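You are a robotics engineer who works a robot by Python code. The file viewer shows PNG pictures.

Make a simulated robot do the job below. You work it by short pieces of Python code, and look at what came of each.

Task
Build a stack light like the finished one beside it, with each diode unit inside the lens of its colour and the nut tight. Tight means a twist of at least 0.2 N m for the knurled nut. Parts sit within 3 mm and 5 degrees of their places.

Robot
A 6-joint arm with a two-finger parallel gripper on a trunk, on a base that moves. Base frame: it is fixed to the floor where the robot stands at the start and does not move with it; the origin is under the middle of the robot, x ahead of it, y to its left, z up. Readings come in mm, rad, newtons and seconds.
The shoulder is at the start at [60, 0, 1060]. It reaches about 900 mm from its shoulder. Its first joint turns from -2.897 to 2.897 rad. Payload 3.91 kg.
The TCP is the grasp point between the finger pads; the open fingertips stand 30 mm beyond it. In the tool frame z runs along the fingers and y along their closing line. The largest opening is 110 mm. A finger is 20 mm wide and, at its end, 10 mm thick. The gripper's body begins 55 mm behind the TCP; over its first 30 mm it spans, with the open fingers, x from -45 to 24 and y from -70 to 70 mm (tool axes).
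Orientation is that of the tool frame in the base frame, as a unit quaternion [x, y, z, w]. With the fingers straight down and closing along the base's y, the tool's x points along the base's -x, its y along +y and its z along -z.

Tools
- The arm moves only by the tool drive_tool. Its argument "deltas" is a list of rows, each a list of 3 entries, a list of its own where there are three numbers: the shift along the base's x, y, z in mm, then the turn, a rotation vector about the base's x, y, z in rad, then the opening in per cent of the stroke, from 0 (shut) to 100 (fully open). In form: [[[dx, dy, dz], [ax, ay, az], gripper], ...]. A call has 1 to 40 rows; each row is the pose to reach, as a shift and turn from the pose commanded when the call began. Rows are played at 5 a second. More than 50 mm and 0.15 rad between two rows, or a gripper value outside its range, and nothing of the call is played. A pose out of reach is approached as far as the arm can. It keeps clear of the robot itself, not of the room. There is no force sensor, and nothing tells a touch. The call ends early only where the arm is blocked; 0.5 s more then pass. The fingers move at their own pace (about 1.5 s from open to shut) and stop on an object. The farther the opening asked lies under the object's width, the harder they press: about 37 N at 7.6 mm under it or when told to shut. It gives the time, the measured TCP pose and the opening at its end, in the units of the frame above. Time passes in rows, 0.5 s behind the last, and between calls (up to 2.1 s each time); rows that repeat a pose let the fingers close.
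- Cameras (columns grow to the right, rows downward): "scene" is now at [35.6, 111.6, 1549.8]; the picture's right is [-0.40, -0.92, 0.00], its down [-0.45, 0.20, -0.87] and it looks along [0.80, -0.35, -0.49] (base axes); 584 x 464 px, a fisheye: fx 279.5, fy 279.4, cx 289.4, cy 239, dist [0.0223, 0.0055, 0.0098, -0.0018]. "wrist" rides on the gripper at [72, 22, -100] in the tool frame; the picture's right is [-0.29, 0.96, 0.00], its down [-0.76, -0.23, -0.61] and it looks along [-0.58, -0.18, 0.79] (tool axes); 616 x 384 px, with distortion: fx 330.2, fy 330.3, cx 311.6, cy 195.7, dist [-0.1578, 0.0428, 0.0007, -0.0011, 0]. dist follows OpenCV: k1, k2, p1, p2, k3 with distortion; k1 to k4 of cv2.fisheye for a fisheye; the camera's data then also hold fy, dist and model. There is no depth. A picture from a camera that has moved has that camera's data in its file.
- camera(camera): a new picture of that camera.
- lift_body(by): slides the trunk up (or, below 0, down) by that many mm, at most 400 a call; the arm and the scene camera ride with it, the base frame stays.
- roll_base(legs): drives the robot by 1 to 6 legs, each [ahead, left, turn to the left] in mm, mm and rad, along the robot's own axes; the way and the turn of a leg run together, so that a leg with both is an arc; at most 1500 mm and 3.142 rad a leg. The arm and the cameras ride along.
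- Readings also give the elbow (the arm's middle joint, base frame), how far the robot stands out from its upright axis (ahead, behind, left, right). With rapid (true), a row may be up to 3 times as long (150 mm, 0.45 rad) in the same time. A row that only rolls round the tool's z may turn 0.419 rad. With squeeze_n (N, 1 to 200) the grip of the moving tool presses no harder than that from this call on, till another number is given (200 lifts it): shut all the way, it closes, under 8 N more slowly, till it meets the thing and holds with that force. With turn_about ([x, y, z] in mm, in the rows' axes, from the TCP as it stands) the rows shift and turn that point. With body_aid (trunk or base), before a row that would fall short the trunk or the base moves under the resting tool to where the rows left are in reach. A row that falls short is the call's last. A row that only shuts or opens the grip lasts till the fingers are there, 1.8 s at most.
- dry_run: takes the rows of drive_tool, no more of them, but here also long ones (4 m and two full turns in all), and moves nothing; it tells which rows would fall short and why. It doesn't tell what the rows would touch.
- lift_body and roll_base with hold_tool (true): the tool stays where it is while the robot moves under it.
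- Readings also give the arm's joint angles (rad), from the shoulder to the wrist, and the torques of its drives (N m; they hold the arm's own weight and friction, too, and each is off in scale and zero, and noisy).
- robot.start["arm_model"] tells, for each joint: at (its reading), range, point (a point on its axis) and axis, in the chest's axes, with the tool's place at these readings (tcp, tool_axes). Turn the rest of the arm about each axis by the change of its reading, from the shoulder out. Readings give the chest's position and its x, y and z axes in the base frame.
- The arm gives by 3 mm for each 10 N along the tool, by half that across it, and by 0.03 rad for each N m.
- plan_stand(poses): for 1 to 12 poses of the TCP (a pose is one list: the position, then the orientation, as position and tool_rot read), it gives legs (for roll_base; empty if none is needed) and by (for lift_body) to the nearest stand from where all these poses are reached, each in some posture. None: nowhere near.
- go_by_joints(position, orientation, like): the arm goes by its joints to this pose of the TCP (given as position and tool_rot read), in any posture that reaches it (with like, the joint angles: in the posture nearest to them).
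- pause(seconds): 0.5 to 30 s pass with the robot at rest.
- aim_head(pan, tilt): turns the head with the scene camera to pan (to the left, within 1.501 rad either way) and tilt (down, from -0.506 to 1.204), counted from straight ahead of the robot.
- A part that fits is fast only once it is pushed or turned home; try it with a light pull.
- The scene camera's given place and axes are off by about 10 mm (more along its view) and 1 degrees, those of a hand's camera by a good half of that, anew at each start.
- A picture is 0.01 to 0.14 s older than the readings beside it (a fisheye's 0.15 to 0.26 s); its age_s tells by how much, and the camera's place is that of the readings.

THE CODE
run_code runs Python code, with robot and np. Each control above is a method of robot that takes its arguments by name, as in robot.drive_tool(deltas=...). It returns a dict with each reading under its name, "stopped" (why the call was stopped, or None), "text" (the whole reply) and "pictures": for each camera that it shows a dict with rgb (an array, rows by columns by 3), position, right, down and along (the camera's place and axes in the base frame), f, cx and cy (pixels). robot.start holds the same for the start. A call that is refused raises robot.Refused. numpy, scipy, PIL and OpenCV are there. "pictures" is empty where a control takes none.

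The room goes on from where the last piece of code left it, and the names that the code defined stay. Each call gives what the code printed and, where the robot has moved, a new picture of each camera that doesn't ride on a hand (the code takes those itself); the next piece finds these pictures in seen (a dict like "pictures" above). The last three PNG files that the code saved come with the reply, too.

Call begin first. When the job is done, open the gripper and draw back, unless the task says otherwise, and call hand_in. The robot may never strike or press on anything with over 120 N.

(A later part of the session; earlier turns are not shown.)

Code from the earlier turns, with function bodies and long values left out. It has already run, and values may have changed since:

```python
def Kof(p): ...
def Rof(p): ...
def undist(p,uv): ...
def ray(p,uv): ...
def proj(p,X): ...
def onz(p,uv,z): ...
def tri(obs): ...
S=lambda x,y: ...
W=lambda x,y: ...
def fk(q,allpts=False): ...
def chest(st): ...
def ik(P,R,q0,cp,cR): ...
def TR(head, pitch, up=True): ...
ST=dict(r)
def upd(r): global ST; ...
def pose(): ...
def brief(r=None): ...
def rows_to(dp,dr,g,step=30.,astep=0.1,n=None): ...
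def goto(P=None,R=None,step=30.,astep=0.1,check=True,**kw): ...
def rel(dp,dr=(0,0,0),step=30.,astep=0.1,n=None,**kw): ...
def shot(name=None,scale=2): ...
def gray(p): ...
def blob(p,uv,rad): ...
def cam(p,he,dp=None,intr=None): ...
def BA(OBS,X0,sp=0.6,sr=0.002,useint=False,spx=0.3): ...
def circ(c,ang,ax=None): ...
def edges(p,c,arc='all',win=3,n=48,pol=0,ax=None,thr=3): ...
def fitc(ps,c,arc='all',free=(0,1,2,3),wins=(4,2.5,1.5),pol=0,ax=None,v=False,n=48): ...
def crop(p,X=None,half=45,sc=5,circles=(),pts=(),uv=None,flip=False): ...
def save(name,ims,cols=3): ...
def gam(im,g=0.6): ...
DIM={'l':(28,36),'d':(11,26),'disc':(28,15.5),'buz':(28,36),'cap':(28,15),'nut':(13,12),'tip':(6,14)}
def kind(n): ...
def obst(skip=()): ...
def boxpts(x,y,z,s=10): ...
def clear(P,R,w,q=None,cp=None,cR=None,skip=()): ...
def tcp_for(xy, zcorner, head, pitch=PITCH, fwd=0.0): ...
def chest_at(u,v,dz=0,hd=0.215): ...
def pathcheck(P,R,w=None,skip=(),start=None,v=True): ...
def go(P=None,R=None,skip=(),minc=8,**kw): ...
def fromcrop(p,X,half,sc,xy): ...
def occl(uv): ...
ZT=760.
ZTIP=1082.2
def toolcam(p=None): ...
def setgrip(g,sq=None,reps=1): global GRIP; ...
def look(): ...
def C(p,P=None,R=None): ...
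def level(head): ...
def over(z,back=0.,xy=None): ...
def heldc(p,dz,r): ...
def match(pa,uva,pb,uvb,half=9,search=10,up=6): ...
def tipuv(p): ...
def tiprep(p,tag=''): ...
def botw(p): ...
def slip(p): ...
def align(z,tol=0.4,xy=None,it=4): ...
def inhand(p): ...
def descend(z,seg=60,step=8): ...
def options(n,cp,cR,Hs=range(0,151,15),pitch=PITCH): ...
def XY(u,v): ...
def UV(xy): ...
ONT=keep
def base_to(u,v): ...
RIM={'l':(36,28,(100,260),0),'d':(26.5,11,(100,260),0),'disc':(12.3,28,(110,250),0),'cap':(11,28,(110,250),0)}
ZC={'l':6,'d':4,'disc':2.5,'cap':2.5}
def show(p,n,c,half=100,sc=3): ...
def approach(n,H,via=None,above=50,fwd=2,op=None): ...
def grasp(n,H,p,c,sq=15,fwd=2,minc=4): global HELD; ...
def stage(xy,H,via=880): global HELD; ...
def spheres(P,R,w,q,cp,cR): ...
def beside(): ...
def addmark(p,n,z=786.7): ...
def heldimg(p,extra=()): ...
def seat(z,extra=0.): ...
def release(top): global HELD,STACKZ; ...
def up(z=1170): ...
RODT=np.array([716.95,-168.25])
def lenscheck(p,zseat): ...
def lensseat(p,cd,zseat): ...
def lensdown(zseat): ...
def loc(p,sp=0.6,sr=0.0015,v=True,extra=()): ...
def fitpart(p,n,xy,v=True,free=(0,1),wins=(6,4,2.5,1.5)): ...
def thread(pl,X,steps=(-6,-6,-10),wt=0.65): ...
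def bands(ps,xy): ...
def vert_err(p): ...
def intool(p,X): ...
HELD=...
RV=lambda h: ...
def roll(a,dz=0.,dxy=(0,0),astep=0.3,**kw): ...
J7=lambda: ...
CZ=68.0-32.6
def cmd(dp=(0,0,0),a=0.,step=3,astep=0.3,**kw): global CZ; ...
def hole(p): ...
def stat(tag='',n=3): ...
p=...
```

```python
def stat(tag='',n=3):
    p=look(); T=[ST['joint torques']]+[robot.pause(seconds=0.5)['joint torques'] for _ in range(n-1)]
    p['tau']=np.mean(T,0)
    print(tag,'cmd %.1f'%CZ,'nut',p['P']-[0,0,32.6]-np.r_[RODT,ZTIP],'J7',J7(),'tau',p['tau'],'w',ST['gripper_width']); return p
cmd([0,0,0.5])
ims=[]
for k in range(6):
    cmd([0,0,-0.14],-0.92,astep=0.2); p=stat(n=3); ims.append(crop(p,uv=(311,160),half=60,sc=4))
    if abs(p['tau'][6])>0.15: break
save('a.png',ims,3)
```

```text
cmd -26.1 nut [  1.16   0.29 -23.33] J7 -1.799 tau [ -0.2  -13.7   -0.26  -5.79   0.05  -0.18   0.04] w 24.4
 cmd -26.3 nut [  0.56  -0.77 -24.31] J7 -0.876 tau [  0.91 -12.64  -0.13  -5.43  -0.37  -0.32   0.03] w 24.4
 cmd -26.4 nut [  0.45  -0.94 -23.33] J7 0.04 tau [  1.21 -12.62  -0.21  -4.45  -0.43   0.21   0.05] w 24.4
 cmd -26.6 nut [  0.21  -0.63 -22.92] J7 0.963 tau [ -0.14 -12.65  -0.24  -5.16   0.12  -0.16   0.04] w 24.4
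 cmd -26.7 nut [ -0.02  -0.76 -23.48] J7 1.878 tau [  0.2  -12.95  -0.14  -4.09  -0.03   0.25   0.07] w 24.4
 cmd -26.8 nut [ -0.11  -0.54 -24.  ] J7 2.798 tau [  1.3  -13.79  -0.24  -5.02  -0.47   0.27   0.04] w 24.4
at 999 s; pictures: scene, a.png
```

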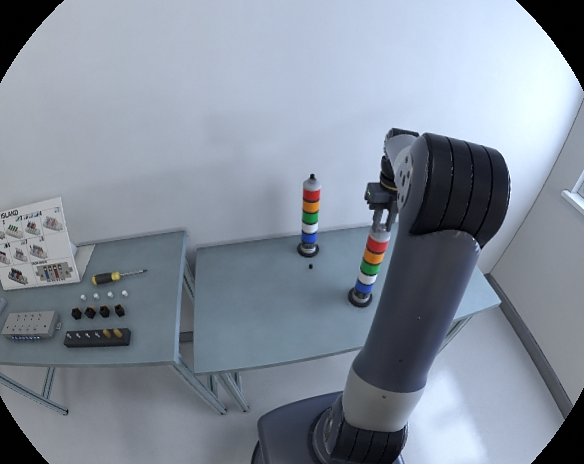

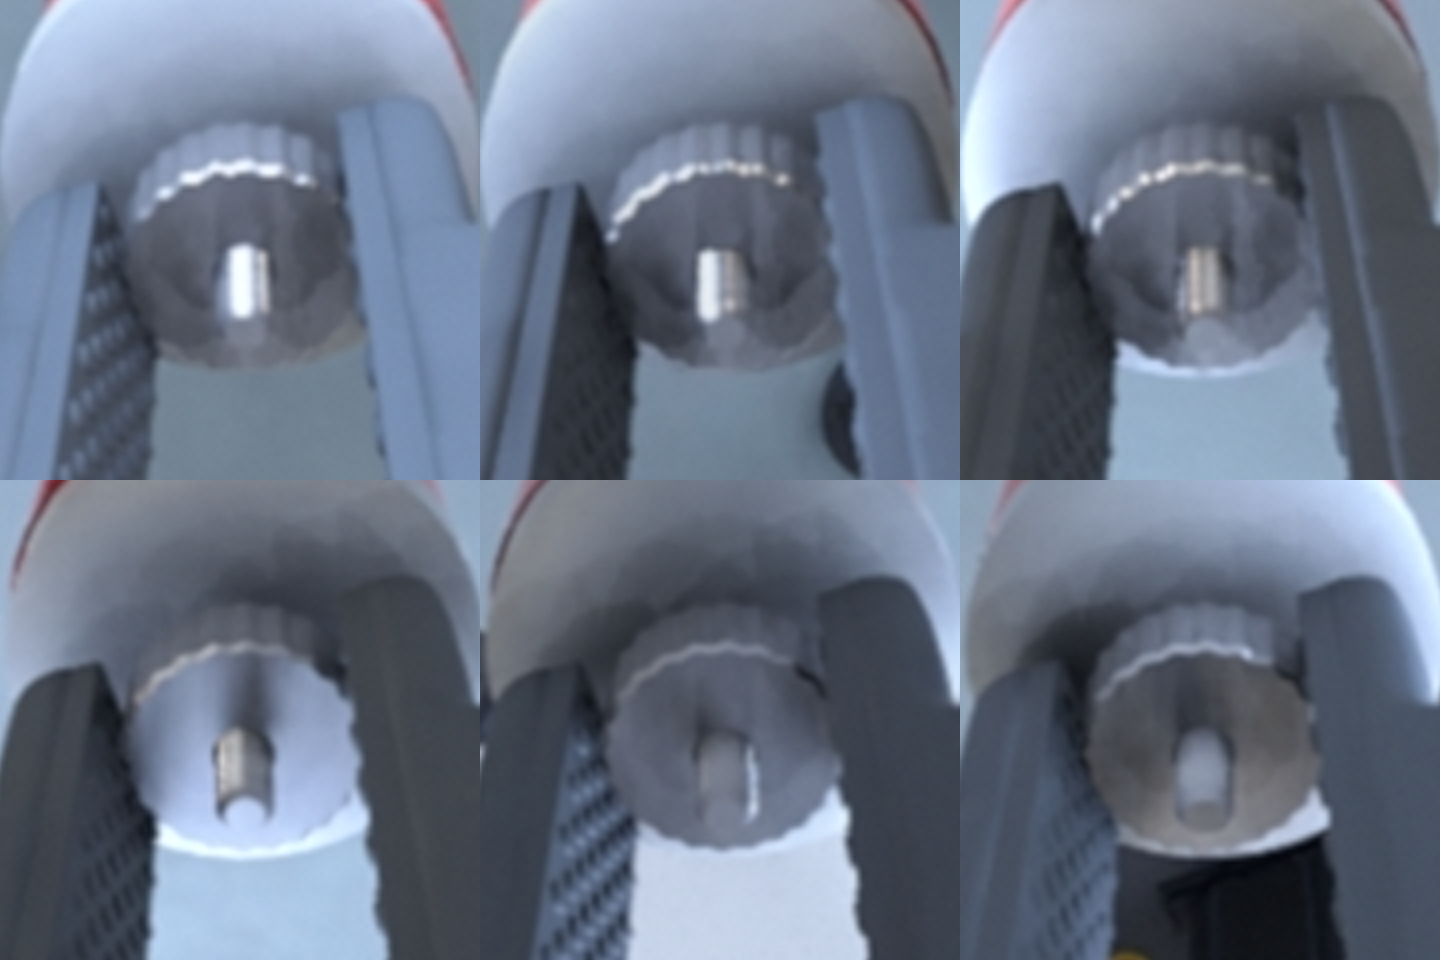

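```python
cmd([0,0,2.3]); p=stat('neutral')
cmd([0,0,2.5]); p=stat('pull')
cmd([0,0,-2.5]); p=stat('neutral')
```

```text
neutral cmd -24.5 nut [ -0.05  -0.53 -23.98] J7 2.8 tau [ -0.3  -15.9   -0.3   -7.66   0.05  -0.39   0.04] w 24.4
pull cmd -22.0 nut [ -0.25  -0.38 -24.44] J7 2.798 tau [ -0.24 -18.24  -0.17  -9.5    0.08  -0.52   0.03] w 24.4
neutral cmd -24.5 nut [ -0.34  -0.5  -24.3 ] J7 2.805 tau [  0.92 -16.27  -0.14  -8.33  -0.26  -0.79   0.  ] w 24.4
at 1004 s; pictures: scene
```

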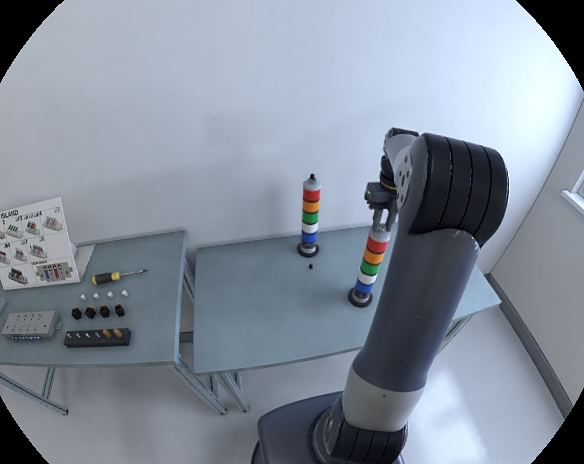

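```python
HELD={}
def rewind(to=-2.75):
    setgrip(38); cmd([0,0,0],J7()-to,astep=0.4)
def stroke(sq=20,da=0.69,lim=0.12,n=2):
    setgrip(0,sq); p=stat('grip',n); ims=[]
    while J7()+da<2.88:
        cmd([0,0,-da/6.28],-da,astep=0.2); p=stat(n=n); ims.append(crop(p,uv=(311,160),half=60,sc=3))
        if abs(p['tau'][6]-0.02)>lim: return True,ims
    return False,ims
setgrip(38); cmd([-0.3,0,0]); rewind(); p=stat('free',6)
tight,ims=stroke(); save('a.png',ims,4)
```

```text
free cmd -24.5 nut [ -0.84   0.28 -24.46] J7 -2.752 tau [  0.16 -15.46  -0.29  -6.62  -0.1    0.03   0.02] w 41.9
grip cmd -24.5 nut [ -0.09   0.68 -25.35] J7 -2.749 tau [  0.33 -16.13  -0.19  -6.76  -0.06   0.2    0.04] w 24.7
 cmd -24.6 nut [  0.74   0.67 -25.36] J7 -2.059 tau [  0.99 -15.79  -0.07  -7.86  -0.37  -0.42   0.06] w 24.7
 cmd -24.8 nut [  0.68   0.55 -25.01] J7 -1.37 tau [  1.57 -16.04  -0.17  -7.18  -0.64   0.17   0.08] w 24.7
 cmd -24.9 nut [  1.35  -0.07 -24.96] J7 -0.675 tau [  1.59 -16.41  -0.16  -7.    -0.68  -0.01   0.04] w 24.7
 cmd -25.0 nut [  0.43  -0.81 -25.16] J7 0.014 tau [  0.46 -16.2   -0.02  -6.87  -0.09   0.22   0.04] w 24.7
 cmd -25.1 nut [  0.52  -0.59 -25.62] J7 0.707 tau [ -0.27 -16.15  -0.21  -7.87   0.17  -0.42   0.03] w 24.7
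 cmd -25.2 nut [ -0.27  -0.48 -25.95] J7 1.395 tau [  0.09 -16.21   0.04  -6.74  -0.04   0.23   0.  ] w 24.7
 cmd -25.3 nut [ -0.06  -0.15 -25.47] J7 2.084 tau [ -0.09 -16.02  -0.27  -7.85   0.09  -0.46   0.04] w 24.7
 cmd -25.4 nut [ -1.13   0.17 -25.27] J7 2.77 tau [  1.   -16.09  -0.21  -8.03  -0.3   -0.57   0.04] w 24.7
at 1031 s; pictures: scene, a.png
```

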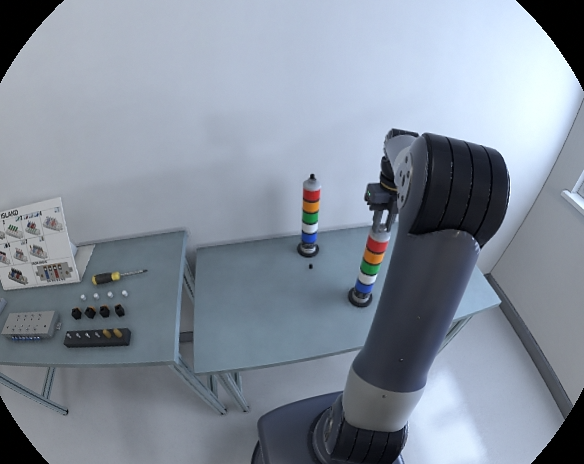

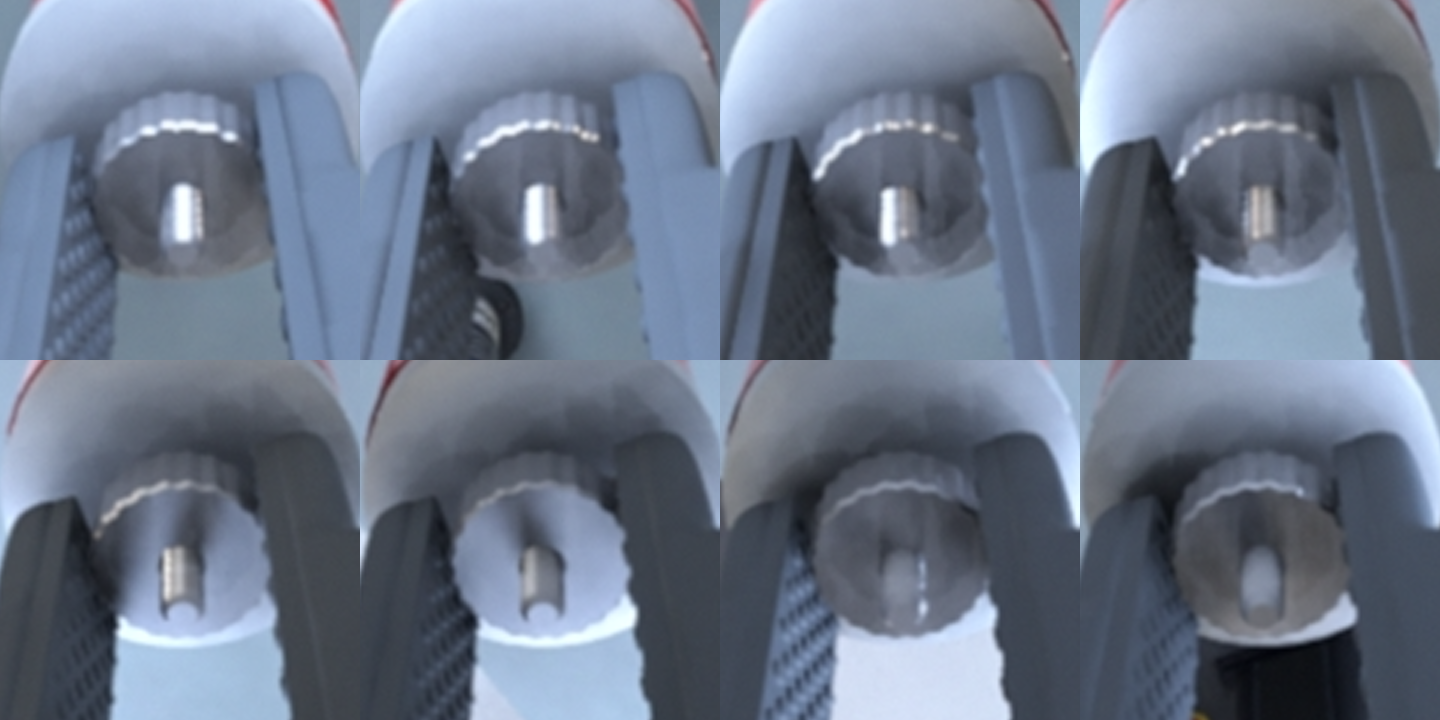

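```python
for k in range(2):
    rewind(); tight,ims=stroke(da=0.46)
    if tight: break
print(tight); save('a.png',ims[-8:],4)
```

```text
grip cmd -25.4 nut [ -1.09   0.52 -25.08] J7 -2.756 tau [  1.44 -15.49  -0.32  -7.02  -0.51   0.16   0.  ] w 24.9
 cmd -25.5 nut [ -0.01   0.77 -24.98] J7 -2.286 tau [  0.2  -16.37  -0.05  -6.49   0.07   0.13   0.01] w 24.9
 cmd -25.6 nut [  0.25   0.25 -26.2 ] J7 -1.829 tau [  0.68 -16.36  -0.18  -6.53  -0.15   0.23   0.01] w 24.9
 cmd -25.6 nut [  0.79   0.41 -25.26] J7 -1.368 tau [  0.17 -16.27  -0.23  -6.51  -0.07   0.21   0.03] w 24.9
 cmd -25.7 nut [  1.07   0.08 -24.86] J7 -0.906 tau [  1.58 -14.75  -0.12  -6.29  -0.55   0.15  -0.01] w 24.9
 cmd -25.8 nut [  0.87  -0.2  -24.63] J7 -0.452 tau [  0.73 -15.04  -0.04  -5.1   -0.24   0.76   0.05] w 24.9
 cmd -25.9 nut [  1.06  -1.3  -25.28] J7 0.014 tau [  0.84 -15.07  -0.28  -5.03  -0.21   0.72   0.02] w 24.9
 cmd -25.9 nut [ -0.09  -1.22 -25.07] J7 0.464 tau [  0.23 -14.88  -0.11  -5.73  -0.01   0.34   0.03] w 24.9
 cmd -26.0 nut [ -0.25  -1.09 -25.35] J7 0.929 tau [  0.26 -16.37  -0.26  -6.65   0.04   0.22   0.02] w 24.9
 cmd -26.1 nut [ -0.43  -0.09 -25.56] J7 1.386 tau [  0.2  -14.85  -0.28  -5.53  -0.     0.29   0.02] w 24.9
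 cmd -26.2 nut [ -0.68  -1.11 -25.76] J7 1.852 tau [ -0.24 -14.98  -0.22  -6.67   0.12  -0.36   0.03] w 24.9
 cmd -26.2 nut [ -0.84  -0.94 -25.53] J7 2.311 tau [ -0.11 -13.43  -0.11  -5.86   0.13  -0.26   0.03] w 24.9
 cmd -26.3 nut [ -1.26  -0.   -25.84] J7 2.772 tau [  0.09 -14.5   -0.21  -7.07   0.2   -0.28  -0.01] w 24.9
grip cmd -26.3 nut [ -0.56   0.65 -26.91] J7 -2.752 tau [  0.39 -14.93  -0.21  -5.68  -0.03   0.21  -0.01] w 24.7
 cmd -26.4 nut [ -0.94   1.12 -27.03] J7 -2.295 tau [  0.57 -14.65  -0.11  -5.7   -0.17   0.31   0.03] w 24.8
 cmd -26.4 nut [ -0.13   0.63 -26.81] J7 -1.827 tau [  0.36 -16.09  -0.11  -6.45  -0.1    0.32   0.04] w 24.8
 cmd -26.5 nut [  0.6    0.52 -26.77] J7 -1.368 tau [  1.36 -14.75  -0.01  -6.    -0.64   0.17   0.05] w 24.8
 cmd -26.6 nut [  1.23   0.37 -26.54] J7 -0.911 tau [  1.73 -14.71  -0.21  -5.95  -0.54   0.24   0.06] w 24.8
 cmd -26.7 nut [  0.41  -0.3  -27.08] J7 -0.45 tau [  0.34 -16.06  -0.15  -6.52   0.01   0.29  -0.04] w 24.8
 cmd -26.7 nut [  0.99  -0.88 -27.76] J7 0.012 tau [  0.41 -15.4   -0.1   -5.24   0.     0.69   0.05] w 24.8
 cmd -26.8 nut [  0.45  -1.76 -27.07] J7 0.475 tau [  0.02 -15.05  -0.3   -5.65   0.04   0.28   0.01] w 24.8
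 cmd -26.9 nut [  0.54  -0.87 -27.15] J7 0.934 tau [  0.14 -14.86  -0.1   -5.62   0.     0.38   0.03] w 24.8
 cmd -27.0 nut [  0.21  -1.16 -27.22] J7 1.391 tau [  0.3  -14.85  -0.14  -5.6    0.04   0.28   0.03] w 24.8
 cmd -27.0 nut [ -0.56   0.16 -28.3 ] J7 1.854 tau [ -0.18 -15.12  -0.15  -6.44   0.12  -0.38   0.03] w 24.8
 cmd -27.1 nut [ -0.89  -0.7  -27.88] J7 2.307 tau [  0.12 -14.89  -0.14  -5.88  -0.07   0.34  -0.01] w 24.8
 cmd -27.2 nut [ -1.05  -0.17 -27.73] J7 2.77 tau [  0.39 -16.05  -0.17  -6.77   0.02   0.29  -0.01] w 24.8
False
at 1091 s; pictures: scene, a.png
```

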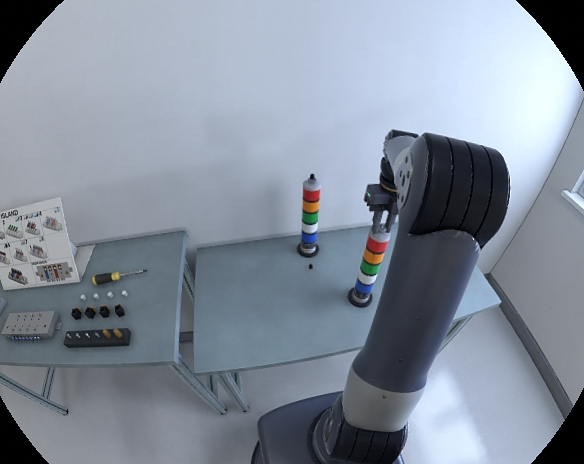

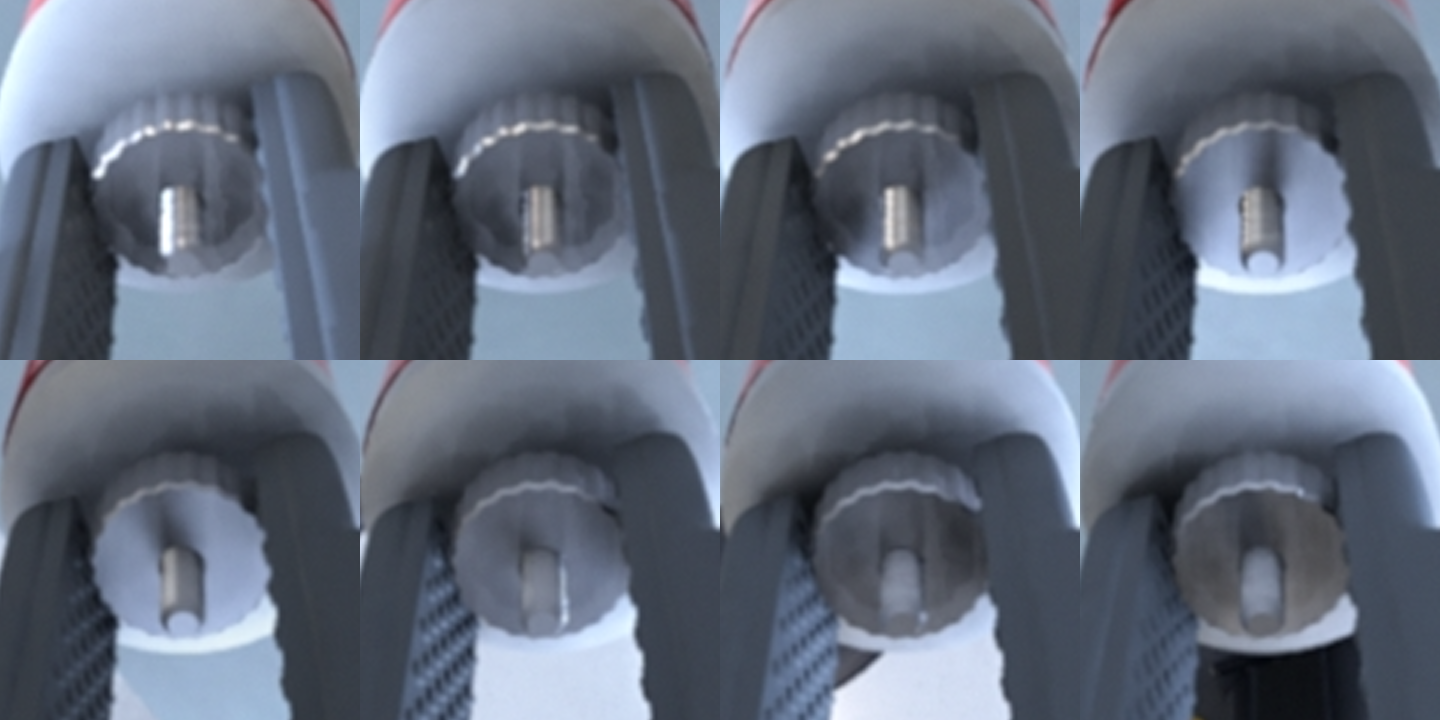

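```python
for k in range(2):
    rewind(); tight,ims=stroke(da=0.46)
    if tight: break
print(tight); save('a.png',ims[-4:],4)
```

```text
grip cmd -27.2 nut [ -0.22   1.15 -28.28] J7 -2.754 tau [  0.86 -15.95  -0.3   -7.75  -0.41  -0.41   0.01] w 24.6
 cmd -27.3 nut [ -0.01   0.48 -27.62] J7 -2.292 tau [  1.83 -15.54  -0.17  -7.01  -0.86  -0.54   0.04] w 24.8
 cmd -27.3 nut [  0.66   0.38 -28.52] J7 -1.831 tau [  0.18 -16.16  -0.04  -6.79  -0.2    0.23   0.11] w 24.7
 cmd -27.4 nut [  0.58  -0.77 -28.38] J7 -1.37 tau [  1.44 -15.75  -0.2   -7.9   -0.51  -0.3    0.14] w 24.7
 cmd -27.5 nut [  0.8   -0.36 -28.82] J7 -0.908 tau [  1.61 -16.09  -0.2   -7.11  -0.48   0.07   0.07] w 24.8
 cmd -27.5 nut [  0.39  -1.05 -28.74] J7 -0.452 tau [  1.93 -16.16  -0.23  -6.99  -0.58  -0.01   0.14] w 24.9
 cmd -27.6 nut [  0.23  -0.92 -28.04] J7 0.014 tau [  1.5  -16.03  -0.02  -7.06  -0.55   0.1    0.11] w 24.9
 cmd -27.7 nut [  0.55  -0.72 -29.37] J7 0.473 tau [  1.81 -15.95  -0.14  -7.16  -0.57   0.08   0.16] w 24.9
True
at 1110 s; pictures: scene, a.png
```

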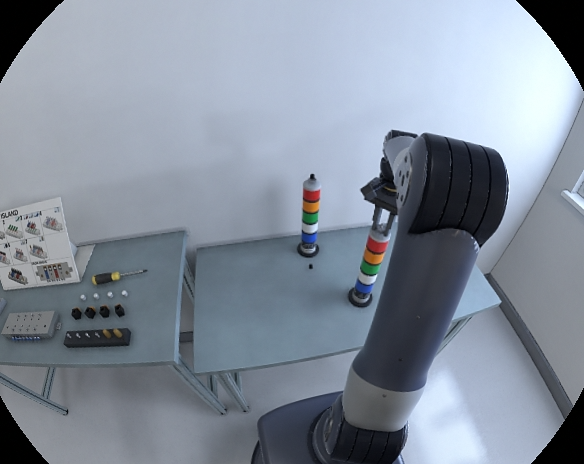

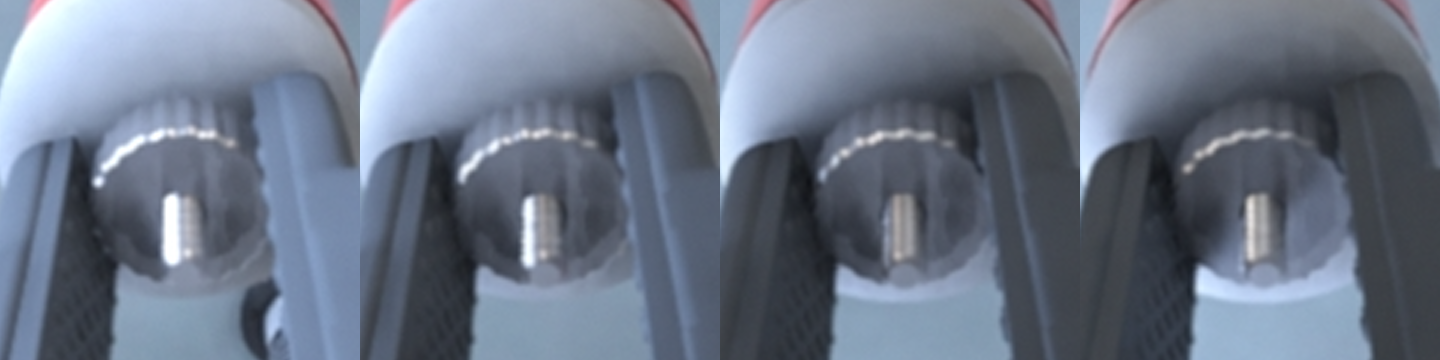

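```python
rewind(-2.0); p=stat('free',10); T0=p['tau'][6]
setgrip(0,200); p=stat('grip',10); seq=[p]
for k in range(7):
    cmd([0,0,0],-0.06); p=stat(n=8); seq.append(p)
    if p['tau'][6]-T0>0.45: break
save('a.png',[gam(crop(q,uv=(311,160),half=40,sc=5),0.7) for q in seq],4)
```

```text
free cmd -27.7 nut [  0.32  -0.08 -29.08] J7 -1.998 tau [  0.18 -15.46  -0.16  -6.55  -0.08   0.04   0.03] w 41.9
grip cmd -27.7 nut [ -0.04  -0.59 -28.11] J7 -2.0 tau [  0.49 -14.31  -0.17  -5.21  -0.15   0.41   0.03] w 24.4
 cmd -27.7 nut [ -0.16  -0.08 -28.52] J7 -1.946 tau [  0.23 -14.61  -0.25  -5.56  -0.08   0.42   0.05] w 24.4
 cmd -27.7 nut [ -0.15  -0.34 -28.  ] J7 -1.885 tau [  0.24 -14.62  -0.18  -5.61  -0.05   0.42   0.07] w 24.4
 cmd -27.7 nut [ -0.04  -0.   -28.64] J7 -1.82 tau [  0.32 -14.72  -0.26  -5.58  -0.04   0.37   0.06] w 24.4
 cmd -27.7 nut [  0.07  -0.25 -28.08] J7 -1.766 tau [  0.29 -14.75  -0.2   -5.52  -0.05   0.36   0.08] w 24.4
 cmd -27.7 nut [ -0.21   0.17 -28.26] J7 -1.705 tau [  0.24 -14.65  -0.19  -5.53  -0.06   0.4    0.09] w 24.4
 cmd -27.7 nut [ -0.07   0.33 -27.99] J7 -1.644 tau [  1.64 -14.45  -0.16  -5.89  -0.61   0.31   0.09] w 24.4
 cmd -27.7 nut [  0.27  -0.11 -28.3 ] J7 -1.587 tau [  1.58 -14.6   -0.08  -5.76  -0.58   0.28   0.07] w 24.4
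at 1155 s; pictures: scene, a.png
```

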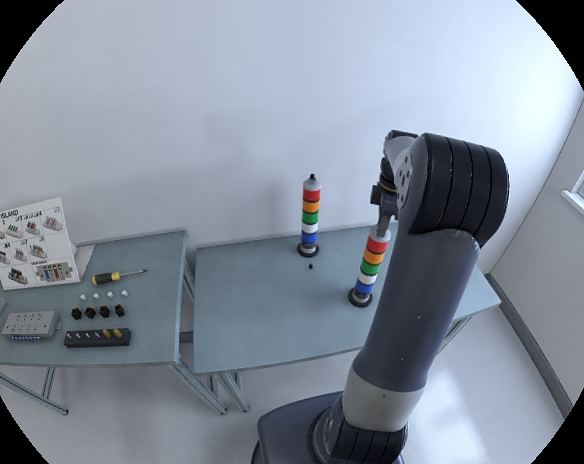

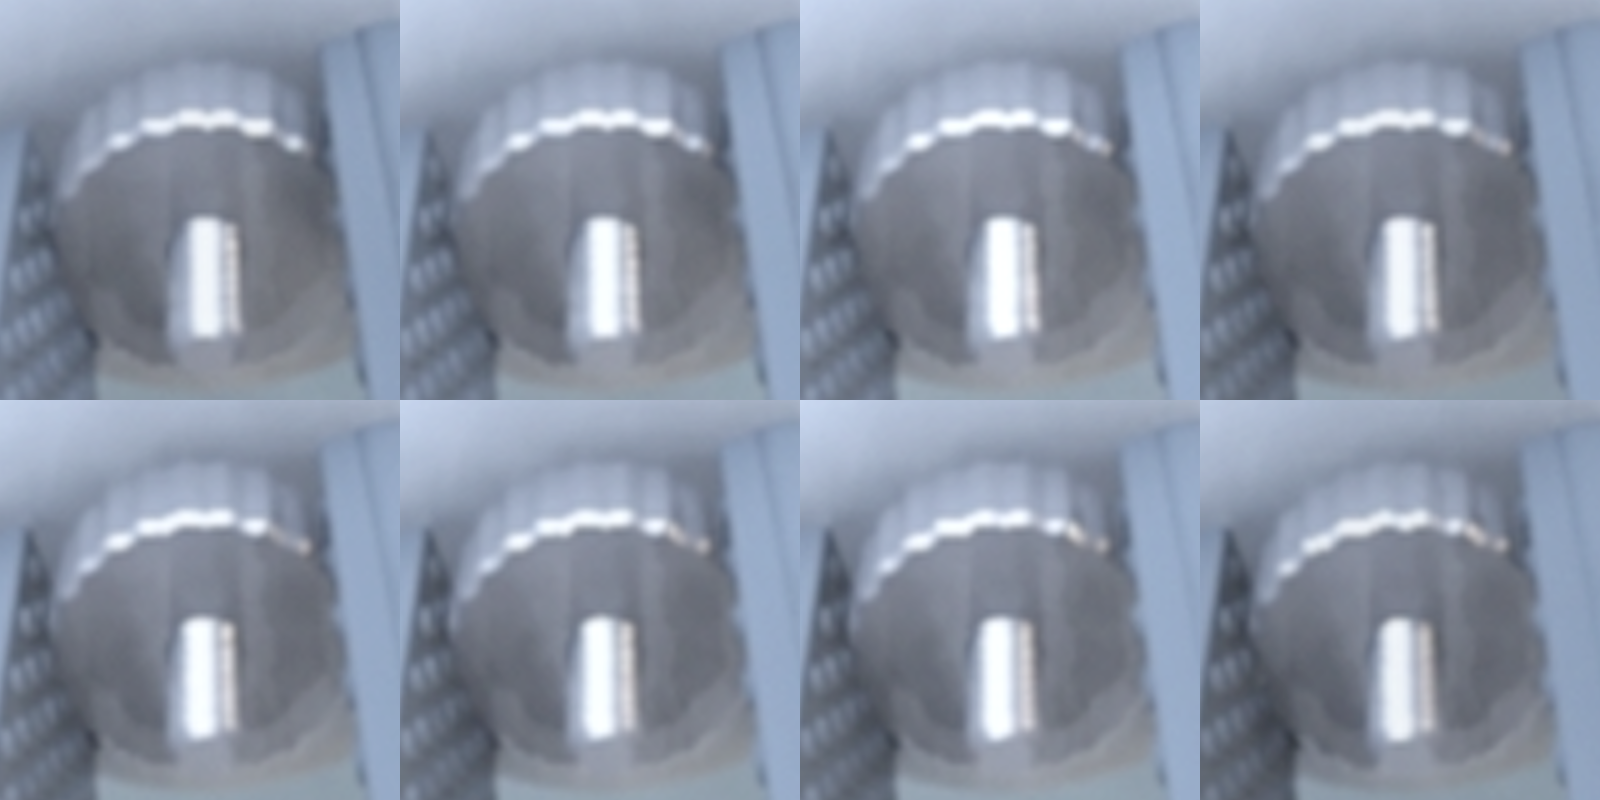

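```python
seq=[]
while J7()<2.6:
    cmd([0,0,-0.02],-0.2); p=stat(n=3); seq.append(p)
    if p['tau'][6]-T0>0.22: break
save('a.png',[gam(crop(q,uv=(311,160),half=40,sc=5),0.7) for q in seq[-8:]],4)
```

```text
cmd -27.7 nut [  0.56   0.07 -28.63] J7 -1.379 tau [  0.22 -16.27  -0.22  -6.39  -0.04   0.09   0.05] w 24.4
 cmd -27.7 nut [  0.12  -0.49 -28.43] J7 -1.178 tau [  0.3  -15.93   0.02  -6.64  -0.03   0.26   0.12] w 24.4
 cmd -27.7 nut [  0.1   -0.51 -28.62] J7 -0.977 tau [  0.35 -17.37  -0.27  -7.63   0.02   0.16   0.07] w 24.4
 cmd -27.8 nut [ -0.14  -0.6  -28.71] J7 -0.778 tau [  0.39 -16.24  -0.19  -6.86  -0.01   0.25   0.11] w 24.4
 cmd -27.8 nut [ -0.12  -0.57 -28.74] J7 -0.586 tau [  0.33 -17.07  -0.17  -7.59   0.08   0.11   0.35] w 24.6
at 1166 s; pictures: scene, a.png
```

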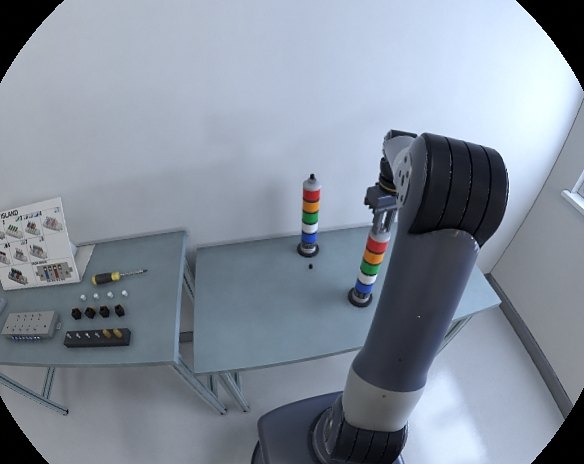

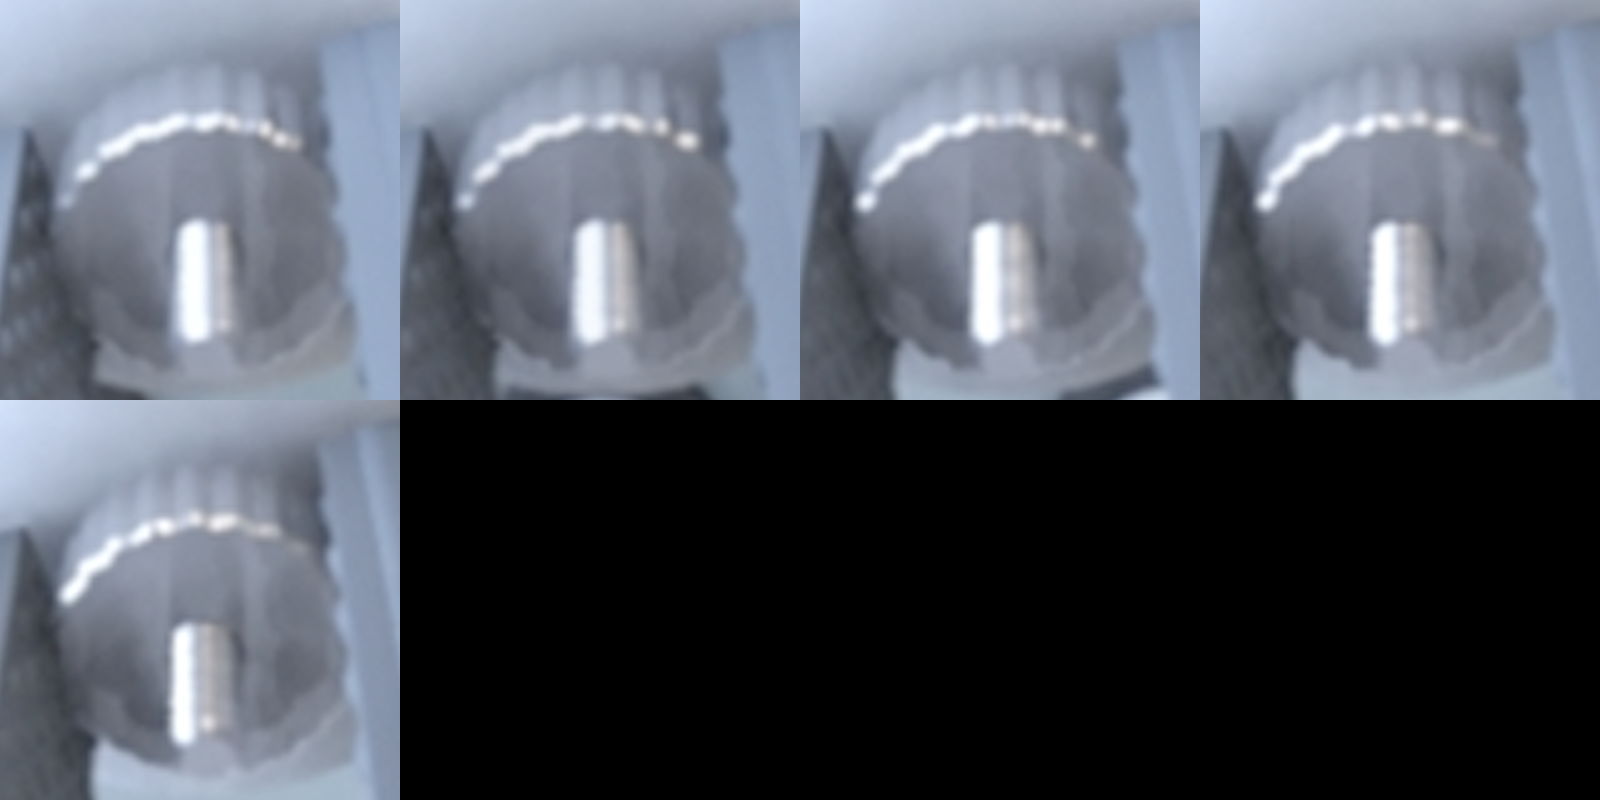

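```python
seq=[stat('hold',10)]
for k in range(2):
    cmd([0,0,0],-0.04); p=stat(n=8); seq.append(p)
    if p['tau'][6]-T0>0.5: break
print(T0)
save('a.png',[gam(crop(q,uv=(311,160),half=40,sc=6),0.7) for q in seq],3)
```

```text
hold cmd -27.8 nut [ -0.12  -0.58 -28.74] J7 -0.586 tau [  0.34 -17.21  -0.24  -7.68   0.07   0.07   0.3 ] w 24.6
 cmd -27.8 nut [ -0.44  -0.28 -28.86] J7 -0.546 tau [  1.59 -16.18  -0.08  -7.33  -0.48  -0.12   0.3 ] w 24.9
 cmd -27.8 nut [ -0.87  -0.12 -28.67] J7 -0.504 tau [  0.34 -16.07  -0.1   -6.87   0.04   0.09   0.26] w 24.7
0.033
at 1180 s; pictures: scene, a.png
```

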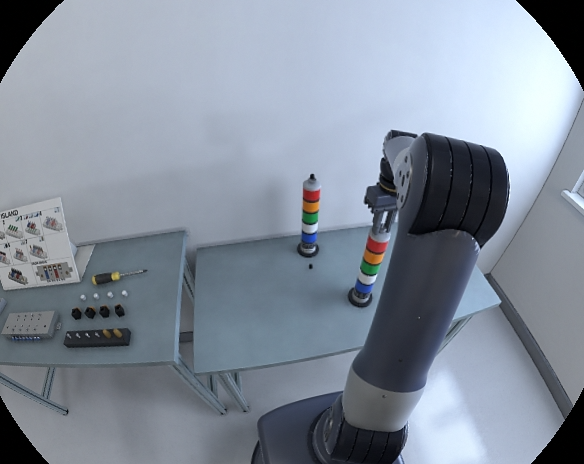

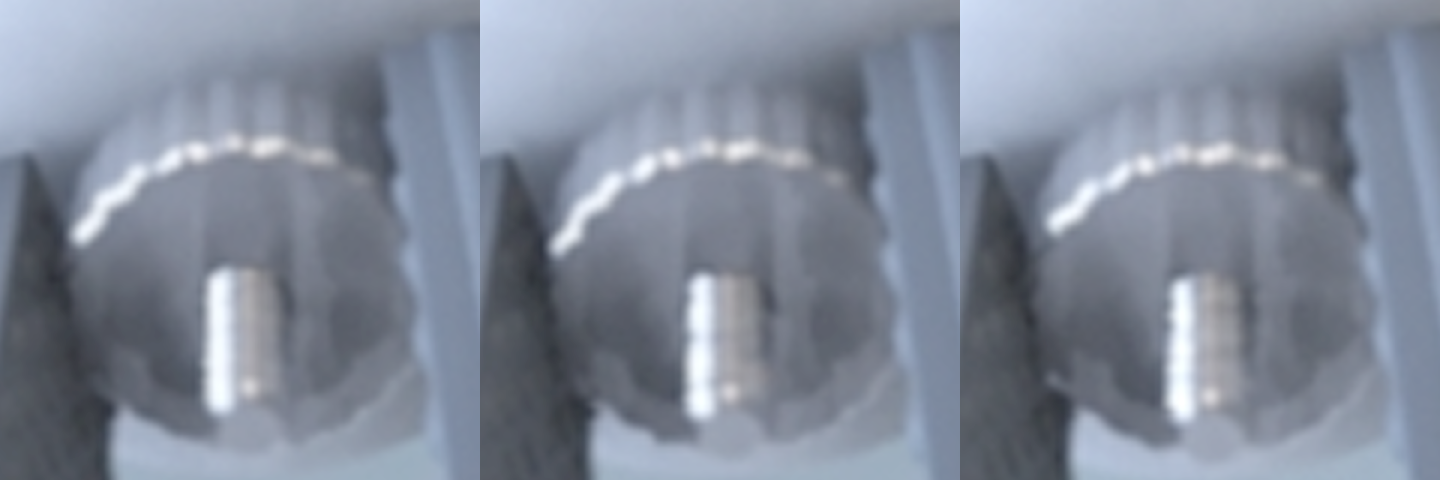

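```python
for rep in range(2):
    setgrip(38); cmd([0,0,0],0.5 if rep==0 else 0.75,astep=0.3); p=stat('free',10); T0=p['tau'][6]
    setgrip(0,200); seq=[stat('grip',4)]
    for k in range(7):
        cmd([0,0,0],-0.05); p=stat(n=5); seq.append(p)
        if p['tau'][6]-T0>0.5: break
    print('net',[round(q['tau'][6]-T0,2) for q in seq])
save('a.png',[gam(crop(q,uv=(311,160),half=40,sc=5),0.7) for q in seq],4)
```

```text
free cmd -27.8 nut [  0.58  -0.58 -28.28] J7 -0.993 tau [  0.26 -15.46  -0.23  -6.49  -0.09   0.04   0.03] w 41.7
grip cmd -27.8 nut [  0.39  -0.74 -27.79] J7 -0.99 tau [  0.21 -14.79  -0.17  -5.58  -0.03   0.39   0.02] w 24.5
 cmd -27.8 nut [  0.45   0.   -27.14] J7 -0.956 tau [  0.29 -14.57  -0.2   -5.65   0.09   0.38   0.31] w 24.5
 cmd -27.8 nut [  0.42  -0.17 -27.81] J7 -0.899 tau [  0.24 -16.23  -0.22  -6.63  -0.03   0.23   0.18] w 24.5
 cmd -27.8 nut [  0.66   0.13 -27.24] J7 -0.852 tau [  0.24 -16.13  -0.25  -6.72   0.02   0.24   0.21] w 24.5
 cmd -27.8 nut [  1.06  -0.16 -27.44] J7 -0.803 tau [  0.28 -14.6   -0.15  -5.61   0.04   0.33   0.2 ] w 24.4
 cmd -27.8 nut [  0.85   0.09 -27.47] J7 -0.754 tau [  0.44 -14.76  -0.2   -6.3   -0.02  -0.17   0.21] w 24.3
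 cmd -27.8 nut [  1.3    0.22 -28.07] J7 -0.702 tau [  0.39 -14.76  -0.28  -6.28   0.06  -0.14   0.32] w 24.5
 cmd -27.8 nut [  1.13  -0.13 -27.63] J7 -0.658 tau [  0.52 -14.65  -0.22  -5.75   0.2    0.44   0.3 ] w 24.7
net [np.float64(-0.01), np.float64(0.28), np.float64(0.15), np.float64(0.18), np.float64(0.17), np.float64(0.18), np.float64(0.29), np.float64(0.27)]
free cmd -27.8 nut [  0.    -0.8  -27.97] J7 -1.4 tau [  0.31 -15.48  -0.22  -6.59  -0.08   0.03   0.02] w 41.2
grip cmd -27.8 nut [  0.81  -0.21 -28.87] J7 -1.395 tau [  0.46 -16.49  -0.14  -7.59  -0.1   -0.38   0.05] w 24.6
 cmd -27.8 nut [  0.48  -0.53 -28.93] J7 -1.354 tau [  0.57 -16.05  -0.19  -6.76  -0.04   0.23   0.34] w 24.7
 cmd -27.8 nut [  0.8   -0.11 -28.7 ] J7 -1.309 tau [  0.51 -15.9   -0.12  -6.52  -0.03   0.28   0.3 ] w 25.0
 cmd -27.8 nut [  0.66   0.09 -28.46] J7 -1.253 tau [  0.48 -15.9   -0.21  -6.75  -0.04   0.29   0.21] w 25.0
 cmd -27.8 nut [  1.36  -0.19 -28.03] J7 -1.201 tau [  0.32 -16.02  -0.09  -6.67  -0.04   0.27   0.18] w 24.5
 cmd -27.8 nut [  0.84   0.19 -28.4 ] J7 -1.15 tau [  0.32 -14.52  -0.23  -5.82  -0.03   0.44   0.12] w 24.5
 cmd -27.8 nut [  0.44  -0.2  -28.16] J7 -1.103 tau [  0.31 -16.13  -0.18  -6.54   0.     0.24   0.2 ] w 24.6
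 cmd -27.8 nut [  0.37  -0.34 -28.68] J7 -1.056 tau [  0.43 -15.96  -0.15  -6.6   -0.02   0.3    0.27] w 24.8
net [np.float64(0.02), np.float64(0.32), np.float64(0.28), np.float64(0.19), np.float64(0.16), np.float64(0.1), np.float64(0.18), np.float64(0.25)]
at 1242 s; pictures: scene, a.png
```

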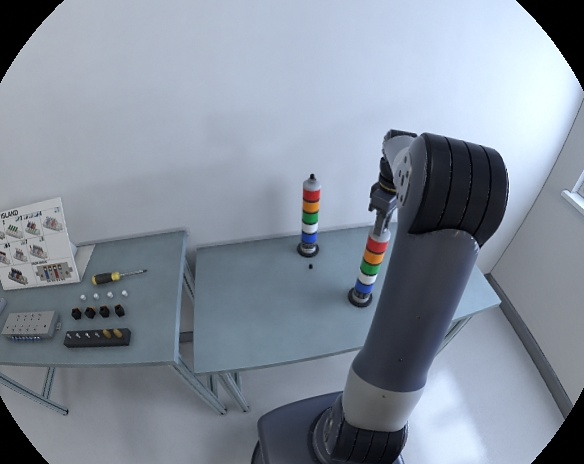

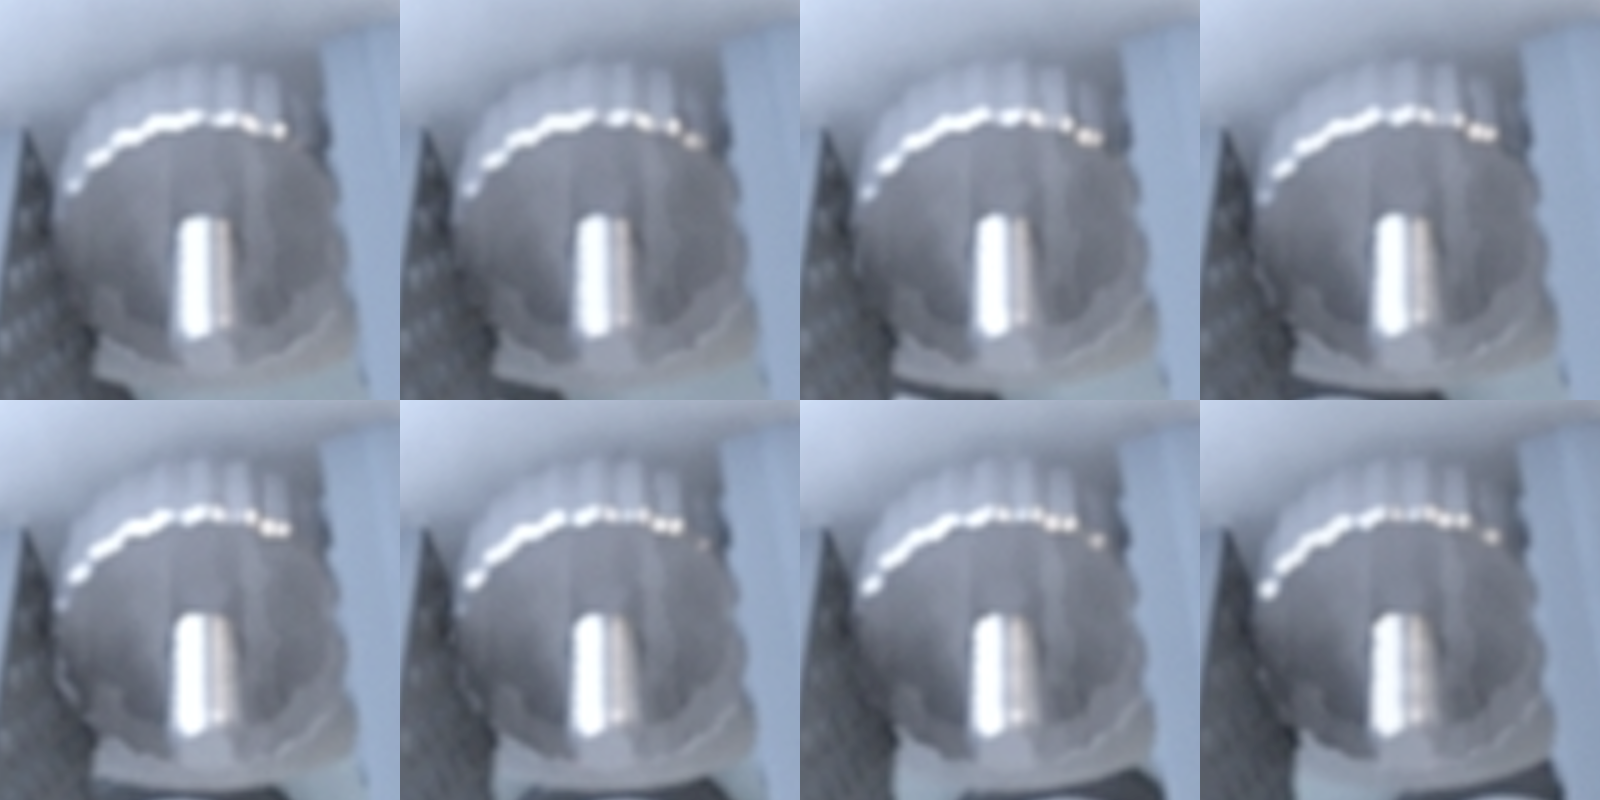

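```python
setgrip(38); cmd([0,0,0],J7()-1.9,astep=0.3)
p=look(); im0=gam(crop(p,np.r_[RODT,1065],half=100,sc=3),0.75)
rel([0,0,100],step=15); STACKZ=1068
brief()
go((680,0,1200),TR(60,70)); go((700,10,1170),TR(22,42))
RIM['tip']=(12.5,6.7,(100,260),0); DIM['tip']=(6.7,15.5); ZC['tip']=3.0; LMK={}
n='tip'; P,R=tcp_for(ONT['tip'],ZT+3,17,fwd=0.5)
go(np.r_[P[:2]-[25,0],1170],R); setgrip(30); go(P+[-25,0,100],R); go(P+[0,0,40],R); p=look(); brief()
save('a.png',[im0,gam(crop(p,np.r_[ONT['tip'],770],half=30,sc=10,circles=[[*ONT['tip'],772.5,6.7],[*ONT['tip'],775.5,4],[*ONT['tip'],760,6.7]]))],2)
```

```text
t 1248.2 pos [718.9, -168.1, 1186.6] q [0.875, 0.485, 0.0, -0.002] w 41.4 stop None
  J [0.459, 0.464, 0.0, 1.038, 0.002, 1.639, 1.897] tau [-0.01, -14.88, -0.16, -7.18, -0.05, -0.08, 0.09] base [195.0, -73.9, 0.225] chest [198.7, -71.3, 1059.8]
t 1257.8 pos [832.9, -10.5, 830.3] q [0.904, 0.138, 0.4, -0.061] w 33.4 stop None
  J [0.22, 1.016, 0.0, 1.62, 2.508, 0.374, 0.398] tau [0.23, -19.93, -0.29, -3.15, 0.12, 0.82, 0.02] base [195.0, -73.9, 0.225] chest [199.1, -71.0, 1059.8]
at 1258 s; pictures: scene, a.png
```

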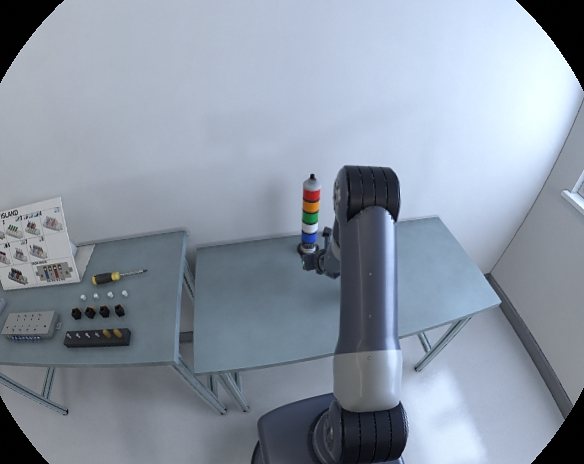

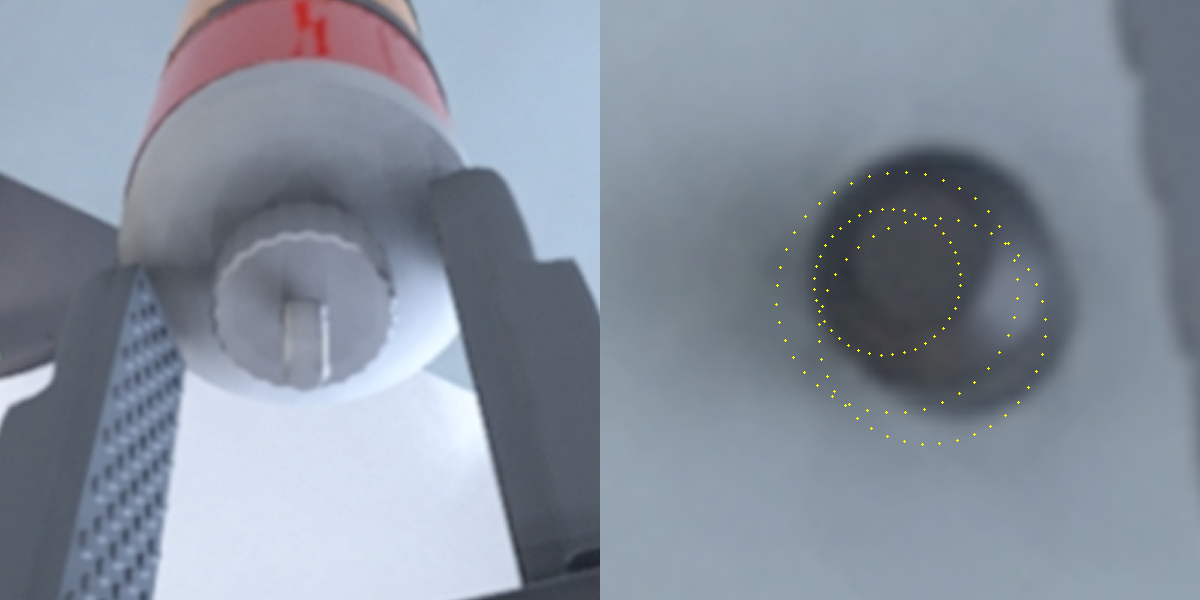

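```python
c=fitpart(p,'tip',ONT['tip']+[1.5,-1.5]); cz=fitpart(p,'tip',c[:2],free=(0,1,3),wins=(2,1.5))
RIM['tip']=(12.5,float(cz[3]),(100,260),0); DIM['tip']=(float(cz[3]),15.5)
c=fitpart(p,'tip',cz[:2]); ONT['tip']=c[:2].copy()
def show(p,n,c,half=100,sc=3):
    k=kind(n); cs=[c[:4],[c[0],c[1],c[2]-RIM[k][0],c[3]],[c[0],c[1],c[2]-RIM[k][0]+DIM[k][1],3.5]]
    if k=='tip': half,sc=40,7
    return gam(crop(p,c[:3],half=half,sc=sc,circles=cs),0.6)
ims=grasp('tip',17,p,c,sq=10,fwd=0.5); save('a.png',ims,3)
```

```text
[847.82  -8.17 772.5    6.7 ] score 55.0 of 60
[847.69  -8.28 772.5    6.84] n 48 med 0.03
[847.69  -8.28 772.5    6.84] score 58.6 of 60
clear ((28.6, 'fore', 'stack'), 3.9454185733147687e-13)
[846.85  -7.33 772.5    6.84] score 52.3 of 60
last step [ 1.28 -0.74 -6.7 ]
[847.89  -7.27 772.5    6.84] score 45.4 of 60
width 13.5 bot [-12.65   0.77  30.67] z by size -0.15 corner z 2.4283761631739935
inhand [0.05 0.01]
at 1265 s; pictures: scene, a.png
```

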